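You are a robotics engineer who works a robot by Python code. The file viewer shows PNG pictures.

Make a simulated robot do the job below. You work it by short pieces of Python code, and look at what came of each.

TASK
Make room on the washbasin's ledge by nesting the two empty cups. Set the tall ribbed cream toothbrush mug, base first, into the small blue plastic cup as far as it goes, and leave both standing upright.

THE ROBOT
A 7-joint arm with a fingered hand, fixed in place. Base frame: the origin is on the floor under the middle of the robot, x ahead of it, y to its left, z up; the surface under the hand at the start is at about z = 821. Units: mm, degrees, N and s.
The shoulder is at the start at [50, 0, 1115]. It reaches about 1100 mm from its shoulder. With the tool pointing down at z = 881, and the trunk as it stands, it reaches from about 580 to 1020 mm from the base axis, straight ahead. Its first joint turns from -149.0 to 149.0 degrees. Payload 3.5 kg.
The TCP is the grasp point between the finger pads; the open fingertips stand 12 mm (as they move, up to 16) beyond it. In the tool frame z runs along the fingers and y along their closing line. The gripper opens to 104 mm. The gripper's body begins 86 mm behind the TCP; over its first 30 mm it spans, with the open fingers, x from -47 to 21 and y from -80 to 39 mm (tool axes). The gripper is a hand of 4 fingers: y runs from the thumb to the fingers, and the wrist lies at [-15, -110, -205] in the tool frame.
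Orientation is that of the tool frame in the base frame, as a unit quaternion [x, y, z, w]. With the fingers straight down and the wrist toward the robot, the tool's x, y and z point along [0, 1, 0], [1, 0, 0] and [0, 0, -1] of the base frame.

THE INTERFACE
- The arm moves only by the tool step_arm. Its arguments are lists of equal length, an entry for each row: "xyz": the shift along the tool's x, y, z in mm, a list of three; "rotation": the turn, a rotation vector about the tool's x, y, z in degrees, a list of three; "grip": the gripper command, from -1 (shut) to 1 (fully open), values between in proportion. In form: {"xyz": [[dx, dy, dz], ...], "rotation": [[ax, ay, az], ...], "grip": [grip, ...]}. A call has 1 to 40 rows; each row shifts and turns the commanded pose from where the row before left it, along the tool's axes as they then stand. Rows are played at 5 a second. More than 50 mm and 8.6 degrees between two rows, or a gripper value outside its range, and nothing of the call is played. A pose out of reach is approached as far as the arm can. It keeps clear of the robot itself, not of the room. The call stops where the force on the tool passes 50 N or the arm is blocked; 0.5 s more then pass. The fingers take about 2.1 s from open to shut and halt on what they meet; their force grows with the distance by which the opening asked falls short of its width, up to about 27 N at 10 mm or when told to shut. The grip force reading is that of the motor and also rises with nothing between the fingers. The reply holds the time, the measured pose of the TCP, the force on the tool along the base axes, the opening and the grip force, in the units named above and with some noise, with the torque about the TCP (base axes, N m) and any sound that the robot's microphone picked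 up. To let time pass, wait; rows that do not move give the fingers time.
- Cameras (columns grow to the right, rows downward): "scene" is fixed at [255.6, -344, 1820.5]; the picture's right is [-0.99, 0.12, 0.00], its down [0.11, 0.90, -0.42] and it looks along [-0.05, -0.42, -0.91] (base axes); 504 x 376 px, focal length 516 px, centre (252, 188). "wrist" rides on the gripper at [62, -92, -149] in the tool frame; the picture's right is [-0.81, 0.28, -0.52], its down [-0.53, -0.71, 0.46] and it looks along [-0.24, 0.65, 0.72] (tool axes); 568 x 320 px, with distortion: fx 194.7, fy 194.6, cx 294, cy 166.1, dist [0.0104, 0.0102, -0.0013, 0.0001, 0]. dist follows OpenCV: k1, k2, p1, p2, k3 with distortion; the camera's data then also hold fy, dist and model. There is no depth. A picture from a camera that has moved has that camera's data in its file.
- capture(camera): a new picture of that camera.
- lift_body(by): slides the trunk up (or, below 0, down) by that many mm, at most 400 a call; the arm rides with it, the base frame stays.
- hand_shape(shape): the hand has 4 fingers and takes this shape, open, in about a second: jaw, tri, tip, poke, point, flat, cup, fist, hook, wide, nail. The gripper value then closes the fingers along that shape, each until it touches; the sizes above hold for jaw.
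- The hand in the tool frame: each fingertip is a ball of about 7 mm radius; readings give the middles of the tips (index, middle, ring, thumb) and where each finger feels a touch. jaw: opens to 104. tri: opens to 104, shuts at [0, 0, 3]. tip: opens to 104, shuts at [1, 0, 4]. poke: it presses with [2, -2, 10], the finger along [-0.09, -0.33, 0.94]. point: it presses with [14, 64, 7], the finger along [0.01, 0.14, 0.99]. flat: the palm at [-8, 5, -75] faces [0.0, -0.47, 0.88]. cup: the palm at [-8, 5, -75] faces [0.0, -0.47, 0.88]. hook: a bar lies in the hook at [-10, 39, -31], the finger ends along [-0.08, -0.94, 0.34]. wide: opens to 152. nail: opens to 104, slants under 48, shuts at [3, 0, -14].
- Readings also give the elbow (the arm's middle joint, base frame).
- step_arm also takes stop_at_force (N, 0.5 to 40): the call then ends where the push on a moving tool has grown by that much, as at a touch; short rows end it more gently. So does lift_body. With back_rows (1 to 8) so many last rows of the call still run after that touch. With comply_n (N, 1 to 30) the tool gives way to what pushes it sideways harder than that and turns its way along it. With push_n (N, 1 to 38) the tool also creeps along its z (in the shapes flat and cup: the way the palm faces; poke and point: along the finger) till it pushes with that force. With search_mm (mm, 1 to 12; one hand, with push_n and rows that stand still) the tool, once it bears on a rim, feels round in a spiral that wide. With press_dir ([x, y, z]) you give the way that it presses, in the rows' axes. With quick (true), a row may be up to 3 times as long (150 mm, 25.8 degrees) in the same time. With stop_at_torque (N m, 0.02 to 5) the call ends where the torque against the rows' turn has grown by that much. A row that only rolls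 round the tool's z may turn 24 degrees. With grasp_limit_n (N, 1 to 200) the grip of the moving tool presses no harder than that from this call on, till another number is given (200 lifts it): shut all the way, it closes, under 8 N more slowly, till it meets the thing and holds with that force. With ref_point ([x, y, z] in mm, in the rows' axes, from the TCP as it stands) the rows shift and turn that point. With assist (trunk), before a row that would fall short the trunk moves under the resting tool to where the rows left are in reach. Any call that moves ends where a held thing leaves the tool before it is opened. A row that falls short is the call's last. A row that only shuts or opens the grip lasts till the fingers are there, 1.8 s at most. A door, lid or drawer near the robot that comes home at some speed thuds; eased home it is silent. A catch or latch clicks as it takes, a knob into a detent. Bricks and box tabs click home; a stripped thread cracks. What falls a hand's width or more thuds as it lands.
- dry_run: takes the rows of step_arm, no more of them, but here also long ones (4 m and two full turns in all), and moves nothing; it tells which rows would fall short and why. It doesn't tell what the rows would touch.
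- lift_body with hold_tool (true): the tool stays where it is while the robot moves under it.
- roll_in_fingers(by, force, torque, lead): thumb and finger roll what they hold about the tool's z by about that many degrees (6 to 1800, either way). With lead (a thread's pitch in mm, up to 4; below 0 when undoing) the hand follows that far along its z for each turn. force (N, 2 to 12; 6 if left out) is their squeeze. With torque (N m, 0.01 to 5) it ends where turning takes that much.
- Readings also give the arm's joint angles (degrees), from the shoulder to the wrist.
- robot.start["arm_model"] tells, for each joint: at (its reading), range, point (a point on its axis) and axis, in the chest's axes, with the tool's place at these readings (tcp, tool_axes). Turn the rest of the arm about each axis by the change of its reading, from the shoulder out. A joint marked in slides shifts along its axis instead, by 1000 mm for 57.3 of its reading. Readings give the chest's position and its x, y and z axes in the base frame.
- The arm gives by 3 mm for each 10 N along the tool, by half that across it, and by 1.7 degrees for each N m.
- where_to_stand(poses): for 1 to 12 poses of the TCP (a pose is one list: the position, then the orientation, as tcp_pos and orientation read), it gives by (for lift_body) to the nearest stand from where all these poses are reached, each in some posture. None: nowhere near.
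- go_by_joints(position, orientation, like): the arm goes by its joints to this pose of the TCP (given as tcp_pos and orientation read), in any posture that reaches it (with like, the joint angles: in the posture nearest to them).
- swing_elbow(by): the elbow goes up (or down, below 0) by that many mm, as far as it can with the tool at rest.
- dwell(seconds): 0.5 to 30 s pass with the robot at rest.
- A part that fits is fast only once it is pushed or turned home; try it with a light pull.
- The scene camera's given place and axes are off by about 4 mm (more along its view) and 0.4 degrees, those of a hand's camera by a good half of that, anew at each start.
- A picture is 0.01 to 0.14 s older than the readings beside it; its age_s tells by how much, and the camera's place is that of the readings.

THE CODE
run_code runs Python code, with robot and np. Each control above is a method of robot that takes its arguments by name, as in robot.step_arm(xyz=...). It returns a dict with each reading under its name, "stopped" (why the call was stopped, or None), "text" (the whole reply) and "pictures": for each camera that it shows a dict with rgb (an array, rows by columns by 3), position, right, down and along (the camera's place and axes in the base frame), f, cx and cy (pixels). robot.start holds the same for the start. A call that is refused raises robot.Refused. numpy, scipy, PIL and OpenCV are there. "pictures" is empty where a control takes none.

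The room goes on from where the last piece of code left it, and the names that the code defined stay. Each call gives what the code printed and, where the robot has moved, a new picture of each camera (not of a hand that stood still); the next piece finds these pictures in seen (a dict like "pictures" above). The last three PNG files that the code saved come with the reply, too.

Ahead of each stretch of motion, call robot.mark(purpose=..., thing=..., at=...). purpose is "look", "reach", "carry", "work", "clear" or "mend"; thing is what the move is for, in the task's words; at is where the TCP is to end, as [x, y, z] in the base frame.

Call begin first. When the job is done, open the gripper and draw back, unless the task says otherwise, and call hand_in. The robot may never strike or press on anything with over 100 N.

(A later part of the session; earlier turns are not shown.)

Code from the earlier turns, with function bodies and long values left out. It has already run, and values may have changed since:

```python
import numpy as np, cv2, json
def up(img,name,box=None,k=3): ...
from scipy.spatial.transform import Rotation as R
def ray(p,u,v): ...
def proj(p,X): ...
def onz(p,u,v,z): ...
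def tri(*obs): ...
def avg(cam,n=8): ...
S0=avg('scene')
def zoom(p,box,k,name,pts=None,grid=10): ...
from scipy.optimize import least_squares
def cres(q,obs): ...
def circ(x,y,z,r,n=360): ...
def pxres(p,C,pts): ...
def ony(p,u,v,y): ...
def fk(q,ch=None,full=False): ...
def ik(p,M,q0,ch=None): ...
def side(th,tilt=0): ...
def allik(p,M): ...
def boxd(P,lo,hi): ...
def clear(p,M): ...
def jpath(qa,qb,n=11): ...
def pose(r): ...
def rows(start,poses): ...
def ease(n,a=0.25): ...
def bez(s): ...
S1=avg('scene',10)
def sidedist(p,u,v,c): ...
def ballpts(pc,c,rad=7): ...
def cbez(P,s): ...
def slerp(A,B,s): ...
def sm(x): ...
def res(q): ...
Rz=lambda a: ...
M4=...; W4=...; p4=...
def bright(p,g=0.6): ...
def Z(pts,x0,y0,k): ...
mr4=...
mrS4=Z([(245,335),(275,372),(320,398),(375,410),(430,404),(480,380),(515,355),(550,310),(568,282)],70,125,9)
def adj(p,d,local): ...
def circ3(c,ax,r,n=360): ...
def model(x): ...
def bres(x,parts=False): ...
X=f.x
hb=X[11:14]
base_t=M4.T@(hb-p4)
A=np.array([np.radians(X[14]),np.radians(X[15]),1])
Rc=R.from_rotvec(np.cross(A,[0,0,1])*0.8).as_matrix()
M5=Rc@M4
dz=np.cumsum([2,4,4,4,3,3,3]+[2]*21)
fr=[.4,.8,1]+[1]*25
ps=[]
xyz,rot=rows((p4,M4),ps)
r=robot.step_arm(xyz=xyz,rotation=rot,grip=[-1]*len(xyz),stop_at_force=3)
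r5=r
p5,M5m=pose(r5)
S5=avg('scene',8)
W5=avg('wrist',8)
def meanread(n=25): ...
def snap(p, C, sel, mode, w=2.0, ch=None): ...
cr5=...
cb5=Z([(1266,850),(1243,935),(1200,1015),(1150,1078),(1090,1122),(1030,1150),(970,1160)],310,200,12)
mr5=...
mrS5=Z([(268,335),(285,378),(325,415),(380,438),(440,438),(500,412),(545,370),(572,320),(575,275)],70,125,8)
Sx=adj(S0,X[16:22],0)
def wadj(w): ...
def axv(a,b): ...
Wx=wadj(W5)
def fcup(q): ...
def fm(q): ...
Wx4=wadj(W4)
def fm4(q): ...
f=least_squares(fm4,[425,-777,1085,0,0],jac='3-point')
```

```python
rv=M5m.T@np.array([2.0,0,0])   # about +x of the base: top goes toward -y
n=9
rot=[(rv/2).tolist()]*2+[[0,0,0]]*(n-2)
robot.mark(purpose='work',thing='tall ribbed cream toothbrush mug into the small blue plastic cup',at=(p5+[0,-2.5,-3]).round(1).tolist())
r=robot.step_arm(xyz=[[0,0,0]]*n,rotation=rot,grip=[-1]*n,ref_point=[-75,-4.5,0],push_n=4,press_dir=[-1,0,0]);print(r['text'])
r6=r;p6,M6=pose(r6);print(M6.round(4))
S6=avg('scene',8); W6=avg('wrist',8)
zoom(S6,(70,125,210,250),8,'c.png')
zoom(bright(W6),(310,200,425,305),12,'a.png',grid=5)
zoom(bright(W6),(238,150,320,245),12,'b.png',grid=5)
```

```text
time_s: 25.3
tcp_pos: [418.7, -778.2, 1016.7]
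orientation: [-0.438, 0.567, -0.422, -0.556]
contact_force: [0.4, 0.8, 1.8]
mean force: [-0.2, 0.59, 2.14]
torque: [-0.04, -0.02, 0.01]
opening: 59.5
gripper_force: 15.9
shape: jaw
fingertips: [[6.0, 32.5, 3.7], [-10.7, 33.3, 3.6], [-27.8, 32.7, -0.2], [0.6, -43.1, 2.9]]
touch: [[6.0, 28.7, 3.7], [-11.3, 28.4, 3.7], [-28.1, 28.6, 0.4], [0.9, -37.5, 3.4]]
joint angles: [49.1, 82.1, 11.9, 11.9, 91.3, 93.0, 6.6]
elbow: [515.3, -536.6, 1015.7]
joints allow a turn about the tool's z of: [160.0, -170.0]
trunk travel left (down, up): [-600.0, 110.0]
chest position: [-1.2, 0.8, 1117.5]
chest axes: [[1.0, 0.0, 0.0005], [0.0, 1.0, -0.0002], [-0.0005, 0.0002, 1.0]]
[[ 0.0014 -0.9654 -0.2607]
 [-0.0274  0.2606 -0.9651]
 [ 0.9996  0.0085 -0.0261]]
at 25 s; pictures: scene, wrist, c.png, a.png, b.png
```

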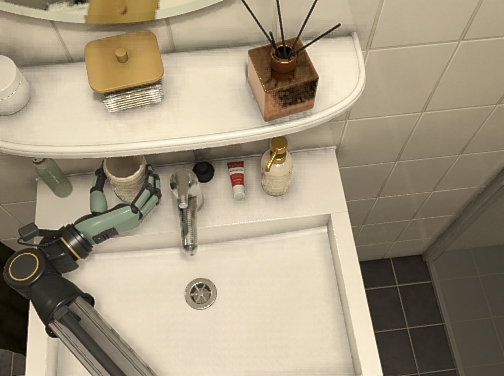

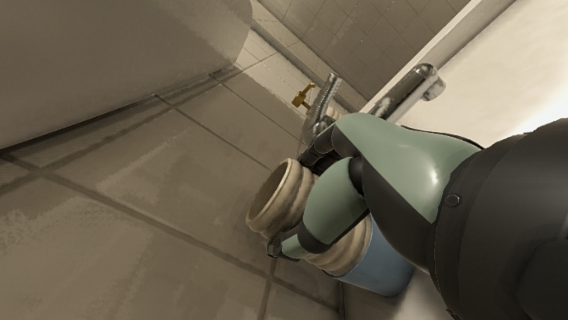

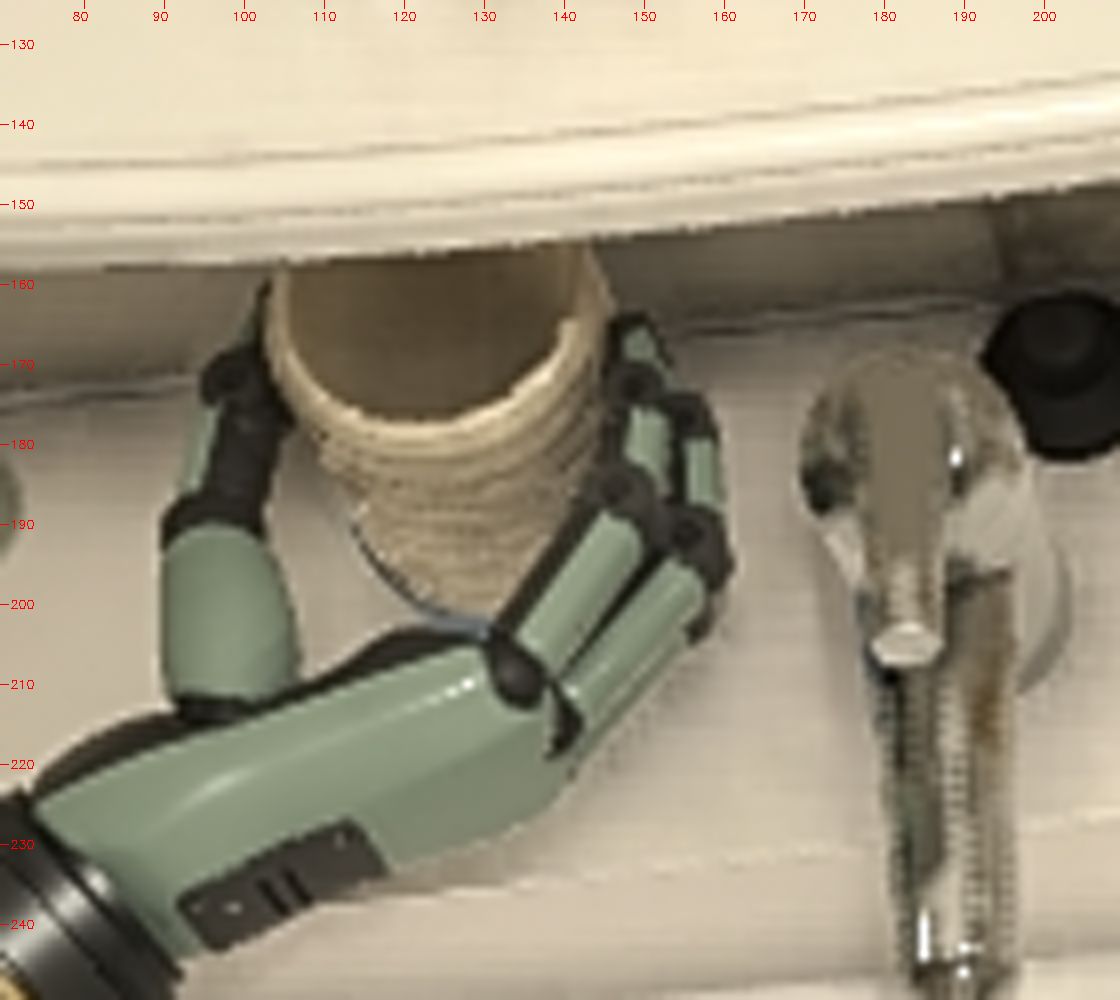

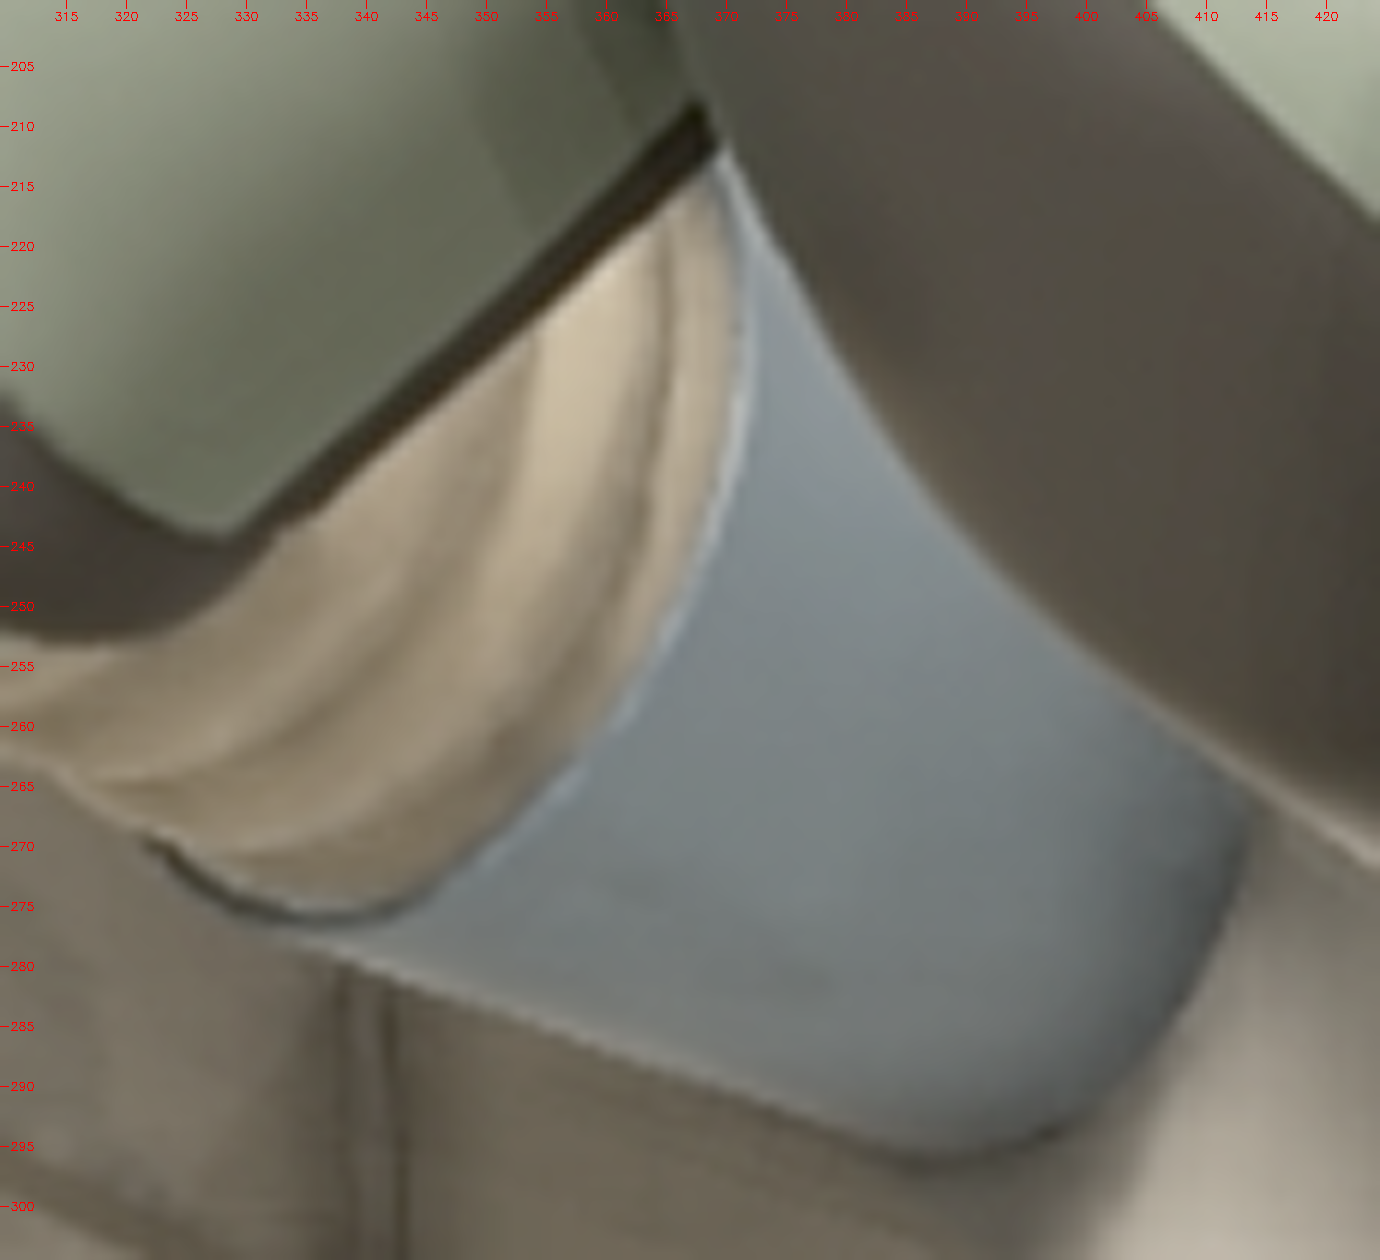

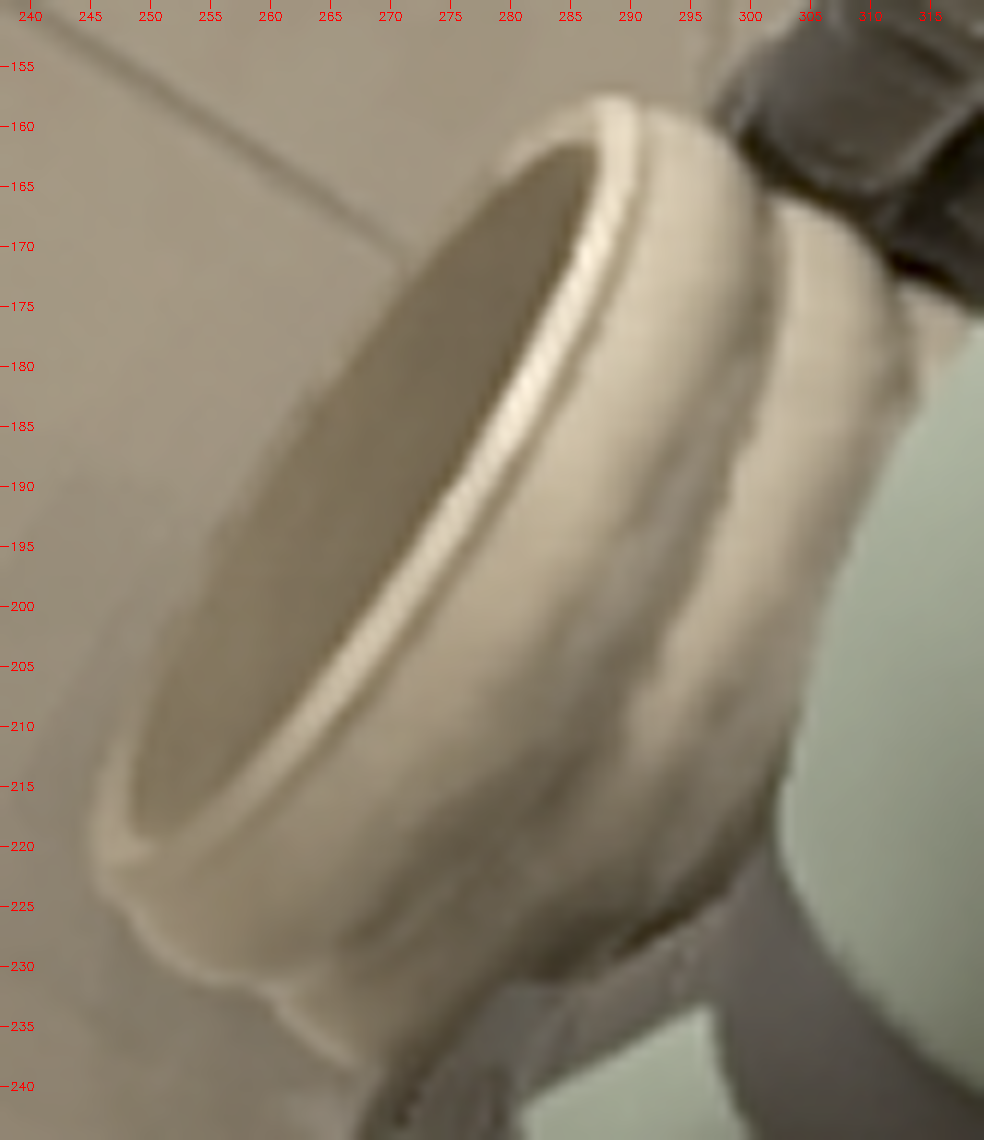

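```python
cr6=Z([(725,175),(746,280),(742,390),(722,500),(683,610),(632,705),(572,785),(512,840),(445,885),(385,917),(320,926),(255,914),(195,882),(145,842)],310,200,12)
cb6=Z([(1248,850),(1222,935),(1180,1015),(1130,1078),(1070,1122),(1005,1150),(940,1160)],310,200,12)
mr6=Z([(612,108),(620,160),(600,230),(555,335),(499,435),(438,535),(373,635),(303,730),(232,815),(162,864),(120,872),(112,815),(550,131)],238,150,12)
mrS6=Z([(280,300),(283,345),(305,385),(345,415),(400,429),(450,424),(505,398),(548,362),(575,315),(580,270)],70,125,8)
Wx=wadj(W6)
def fcup(q): 
    A=axv(*q[3:5]);return np.r_[pxres(Wx,circ3(q[:3]+A*X[8],A,X[9]),cr6),pxres(Wx,circ3(q[:3],A,X[10]),cb6)]/.4
f=least_squares(fcup,[425,-777,892,0,0],jac='3-point');print('cup free',f.x.round(1).tolist(),np.std(f.fun))
def fm(q):
    A=axv(*q[3:5]);C=circ3(q[:3],A,X[4]);return np.r_[pxres(Wx,C,mr6),pxres(Sx,C,mrS6)]/.4
f=least_squares(fm,[425,-777,1045,0,0],jac='3-point');print('mug top',f.x.round(1).tolist(),np.std(f.fun))
# clearance of opened fingers to the tap while drawing back
for op in (80,88):
    h=op/2+7
    hp=np.array([[6,h+8,3],[-11,h+8,3],[-28,h+8,0],[-11,70,-30],[-28,68,-30],[-40,60,-60]])
    for back in (0,40,80,120):
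        P=hp@M6.T+p6-M6[:,2]*back
        print(op,back,P[:,0].min().round(),(np.linalg.norm(P[:,:2]-[328,-765],axis=1)-25).min().round())
```

```text
cup free [422.3, -779.6, 889.6, -0.2, -0.8] 0.5832473385702316
mug top [422.9, -778.9, 1044.2, -0.8, -1.2] 1.1090671160426642
80 0 359.0 12.0
80 40 369.0 35.0
80 80 380.0 70.0
80 120 390.0 108.0
88 0 359.0 8.0
88 40 369.0 32.0
88 80 380.0 68.0
88 120 390.0 107.0
at 25 s; pictures: none, as the robot has not moved
```

```python
Pend=p6-M6[:,2]*125+[0,0,35]-M6[:,1]*4
ps=[(p6,M6)];g=[0.7]
for s in ease(9,0.4):
    ps.append((p6-M6[:,2]*125*s+np.array([0,0,35])*sm((s-0.25)/0.75)-M6[:,1]*4*min(1,s*3),M6));g.append(0.7+0.3*float(sm((s-0.35)/0.5)))
xyz,rot=rows((p6,M6),ps)
d=robot.dry_run(xyz=xyz,rotation=rot,grip=g)['text'];print(d)
if 'every row' in d:
    robot.mark(purpose='clear',thing='tall ribbed cream toothbrush mug',at=Pend.round(1).tolist())
    r=robot.step_arm(xyz=xyz,rotation=rot,grip=g);print(r['text'])
    r7=r
    S7=avg('scene',8); W7=avg('wrist',8)
    zoom(S7,(70,125,210,250),8,'a.png')
    zoom(bright(W7),(215,200,365,320),9,'b.png')
```

```text
every row is in reach
fingertips at the last pose, as now bent (base frame): [[422.0, -656.0, 1060.0], [422.0, -655.0, 1043.0], [423.0, -651.0, 1026.0], [496.0, -674.0, 1054.0]]
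time_s: 29.2
tcp_pos: [454.9, -660.6, 1054.1]
orientation: [-0.439, 0.567, -0.422, -0.555]
contact_force: [0.2, -0.2, -0.4]
torque: [-0.01, -0.01, -0.01]
opening: 98.9
gripper_force: 0.0
shape: jaw
fingertips: [[5.5, 57.2, 3.0], [-12.3, 58.8, 4.5], [-28.9, 58.7, 0.2], [-0.3, -58.5, 2.3]]
joint angles: [40.9, 84.4, 10.1, 10.1, 92.1, 101.1, 4.5]
elbow: [541.7, -423.8, 1049.4]
joints allow a turn about the tool's z of: [160.0, -170.0]
trunk travel left (down, up): [-600.0, 110.0]
chest position: [-1.0, 0.7, 1117.5]
chest axes: [[1.0, 0.0, 0.0004], [0.0, 1.0, -0.0001], [-0.0004, 0.0001, 1.0]]
at 29 s; pictures: scene, wrist, a.png, b.png
```

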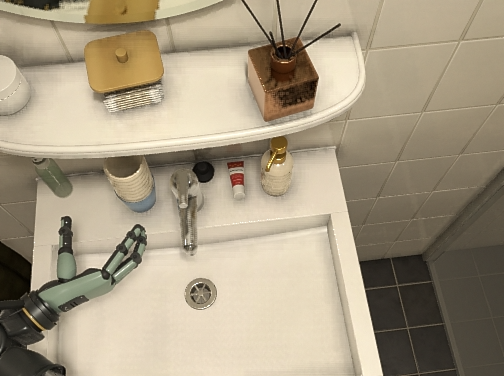

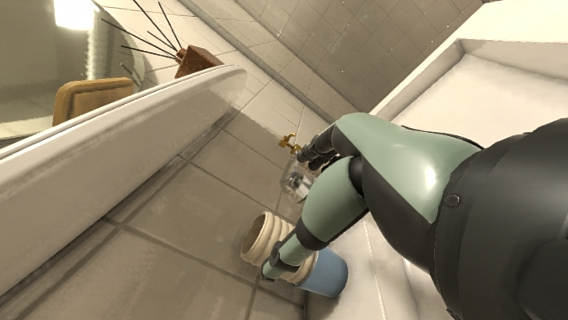

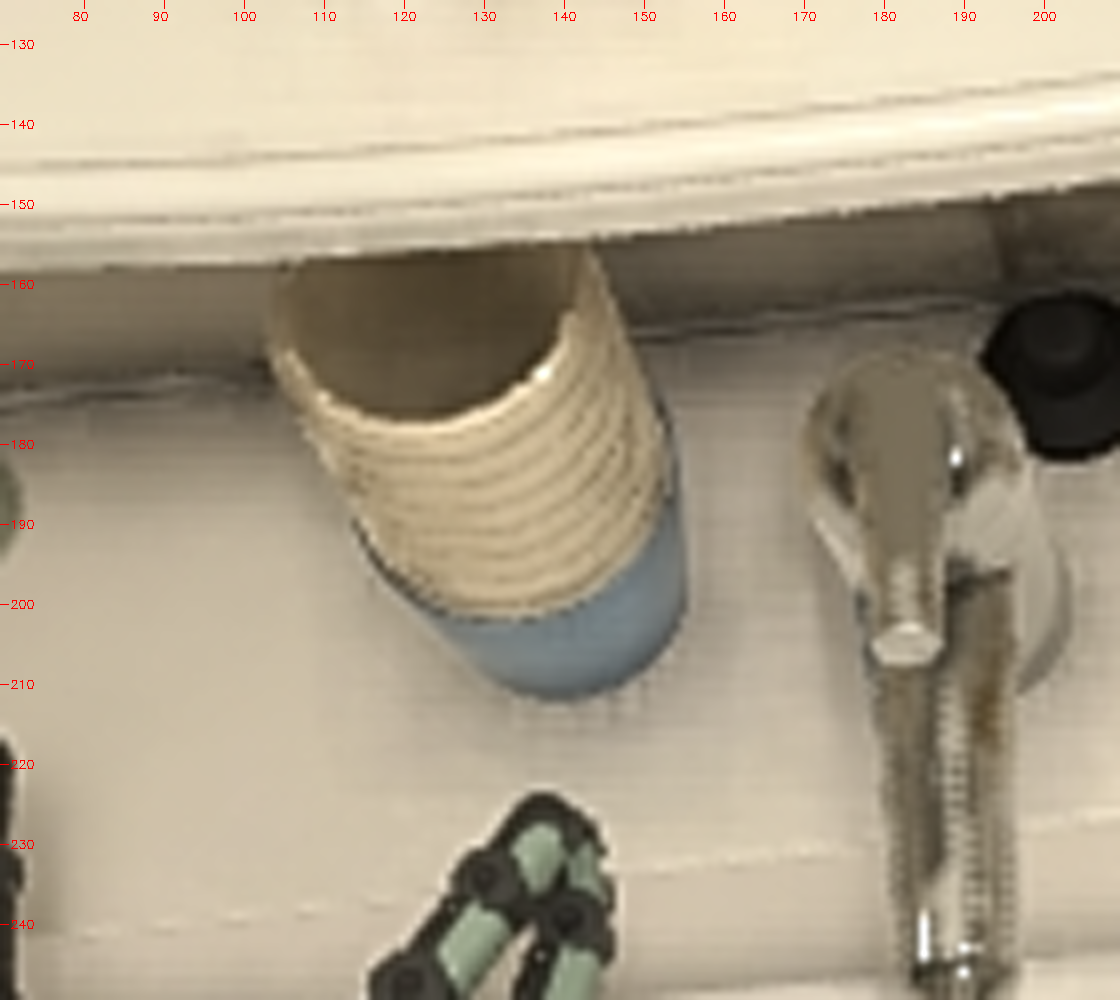

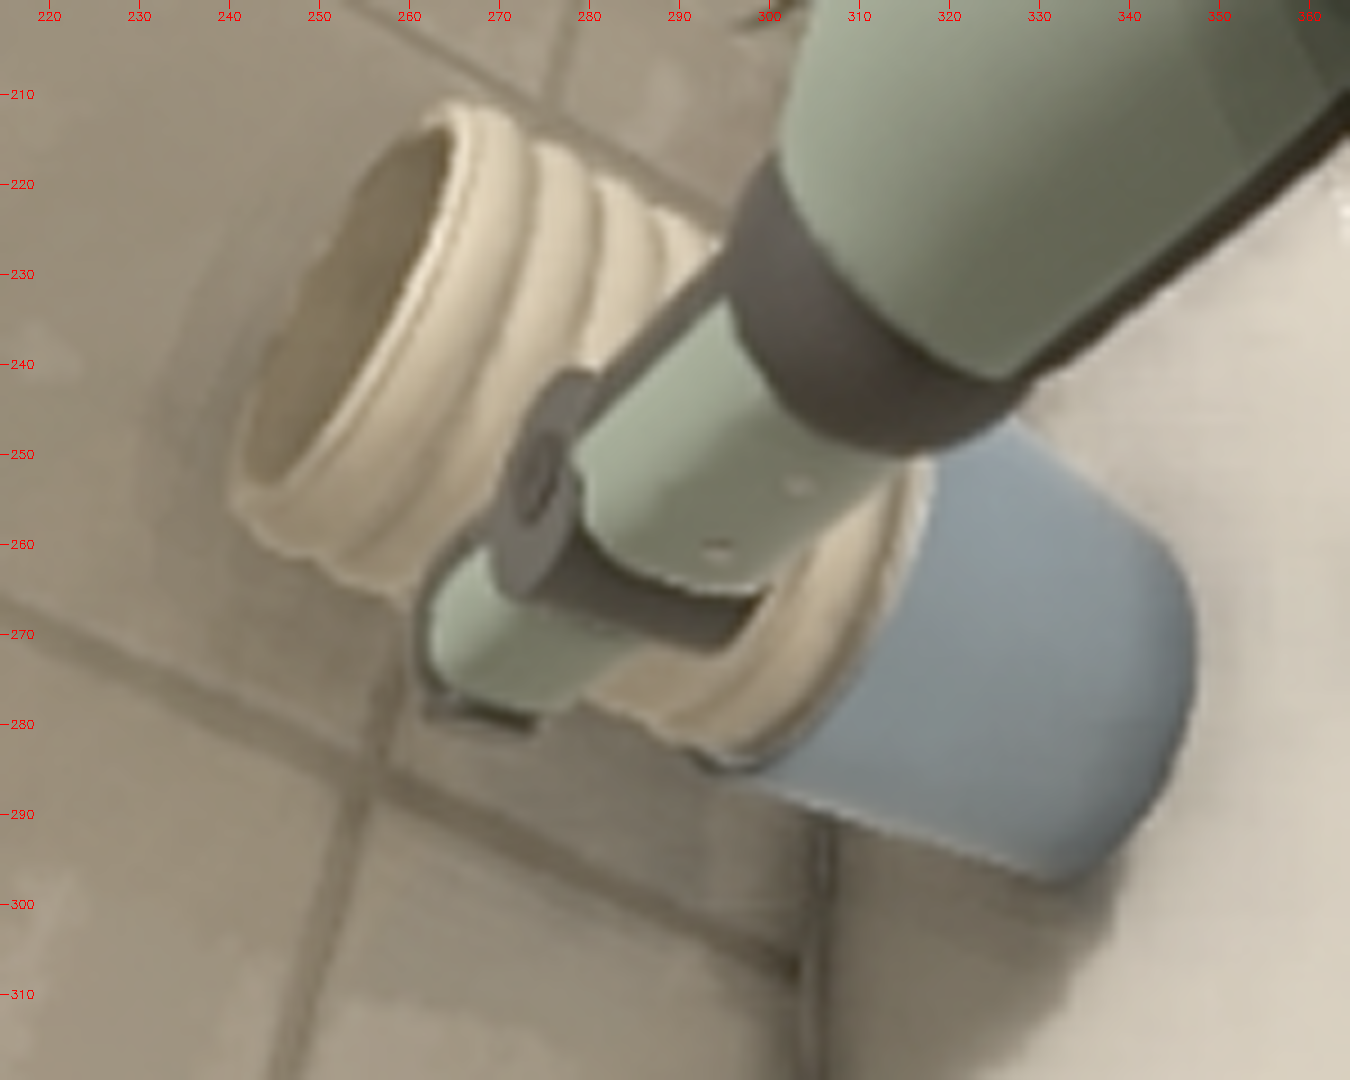

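```python
Wx=wadj(W7);c=np.array([423.3,-780.0])
Cs=[circ(*c,1045,X[4],70),circ(*c,X[2]+X[8],X[9],70),circ(*c,X[2],X[10],70)]
zoom(bright(W7),(215,200,365,320),8,'a.png',np.concatenate([proj(Wx,k) for k in Cs]))
zoom(S7,(80,135,180,225),10,'b.png',np.concatenate([proj(Sx,k) for k in Cs]))
a=S1['rgb'].astype(float);b=S7['rgb'].astype(float);b*=a[:130].mean((0,1))/b[:130].mean((0,1))
up(np.clip(np.abs(a-b)*3,0,255).astype(np.uint8),'c.png',k=2)
```

```text
at 29 s; pictures: a.png, b.png, c.png
```

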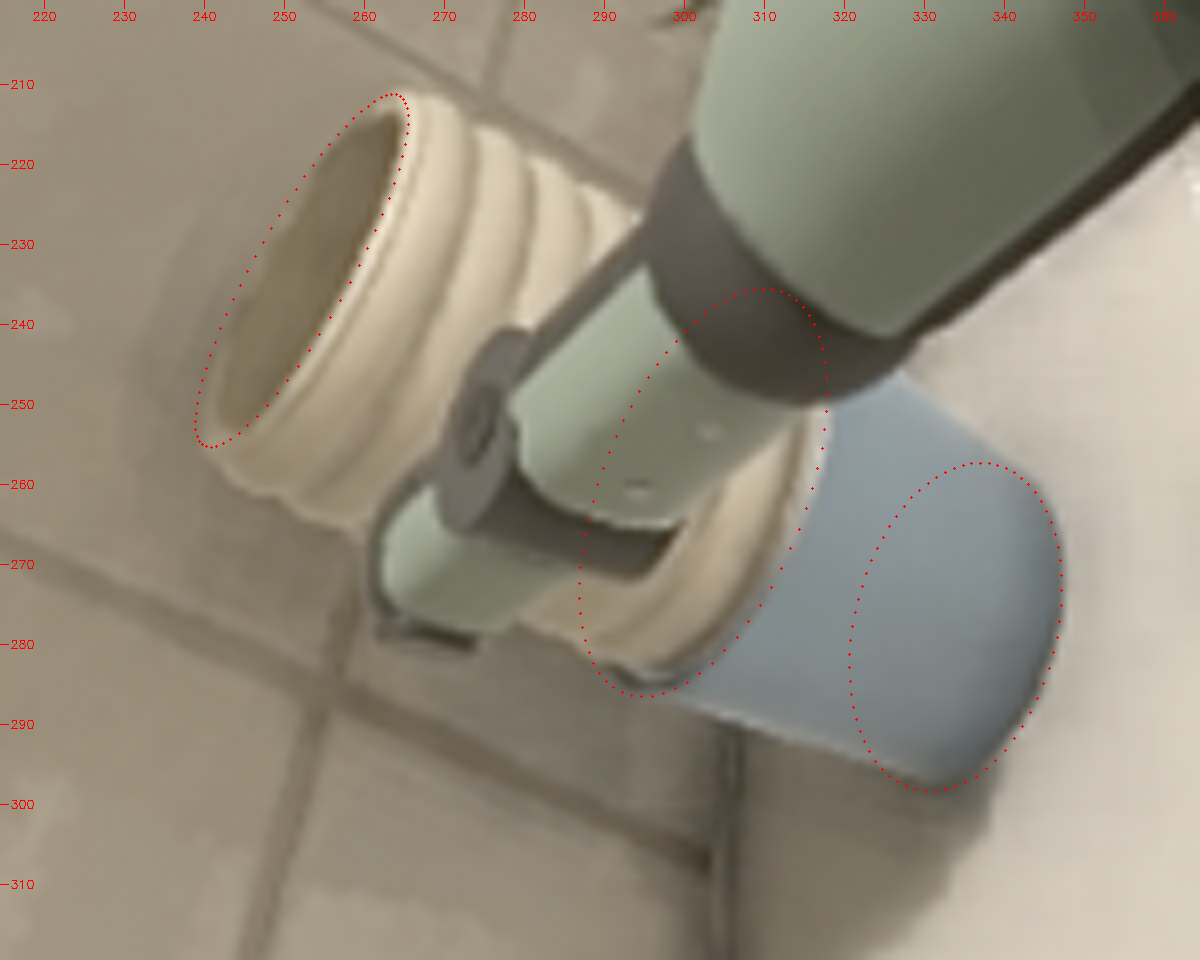

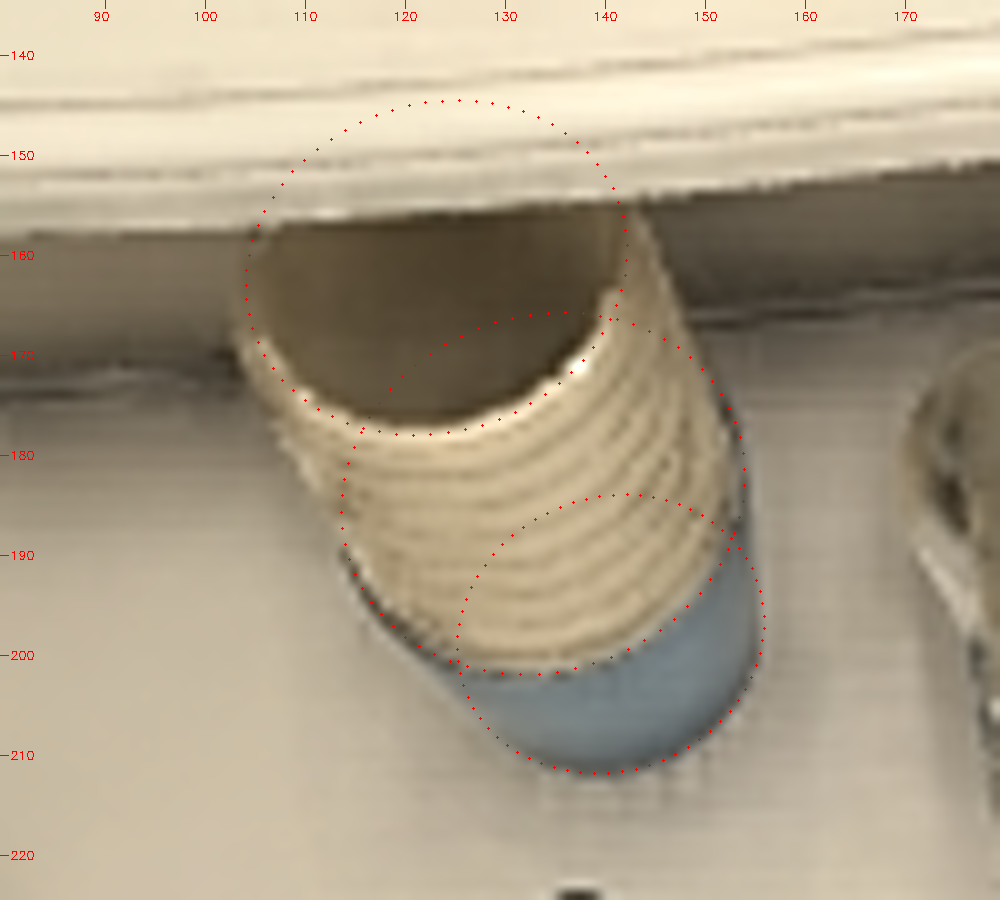

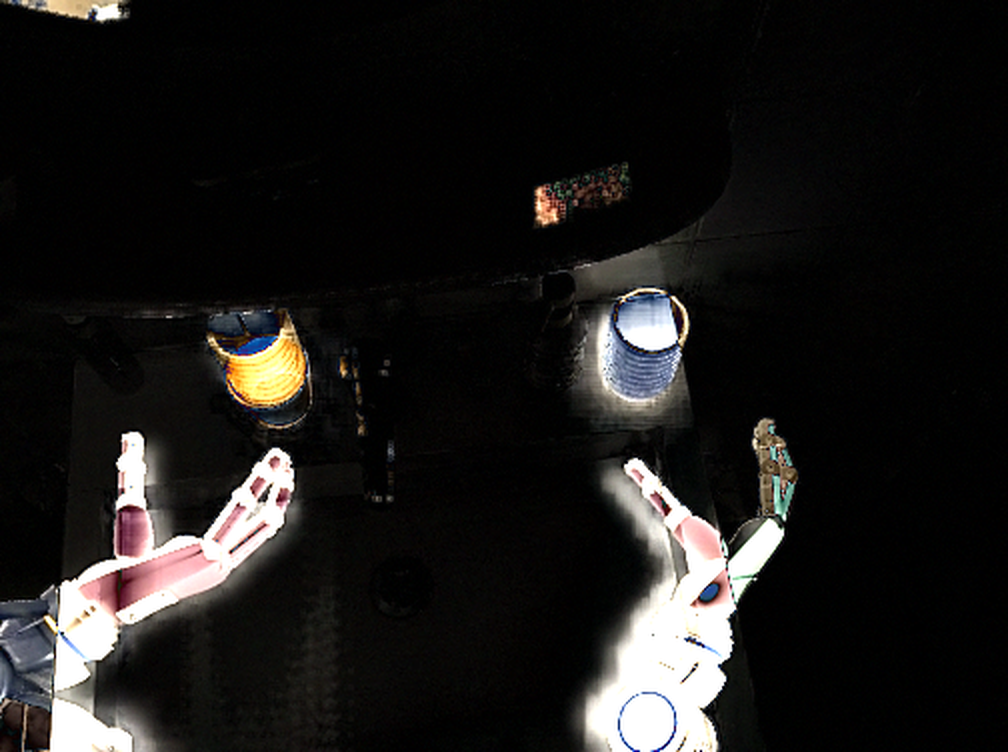

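Request:
hand_in()

```text
Handed in.
```

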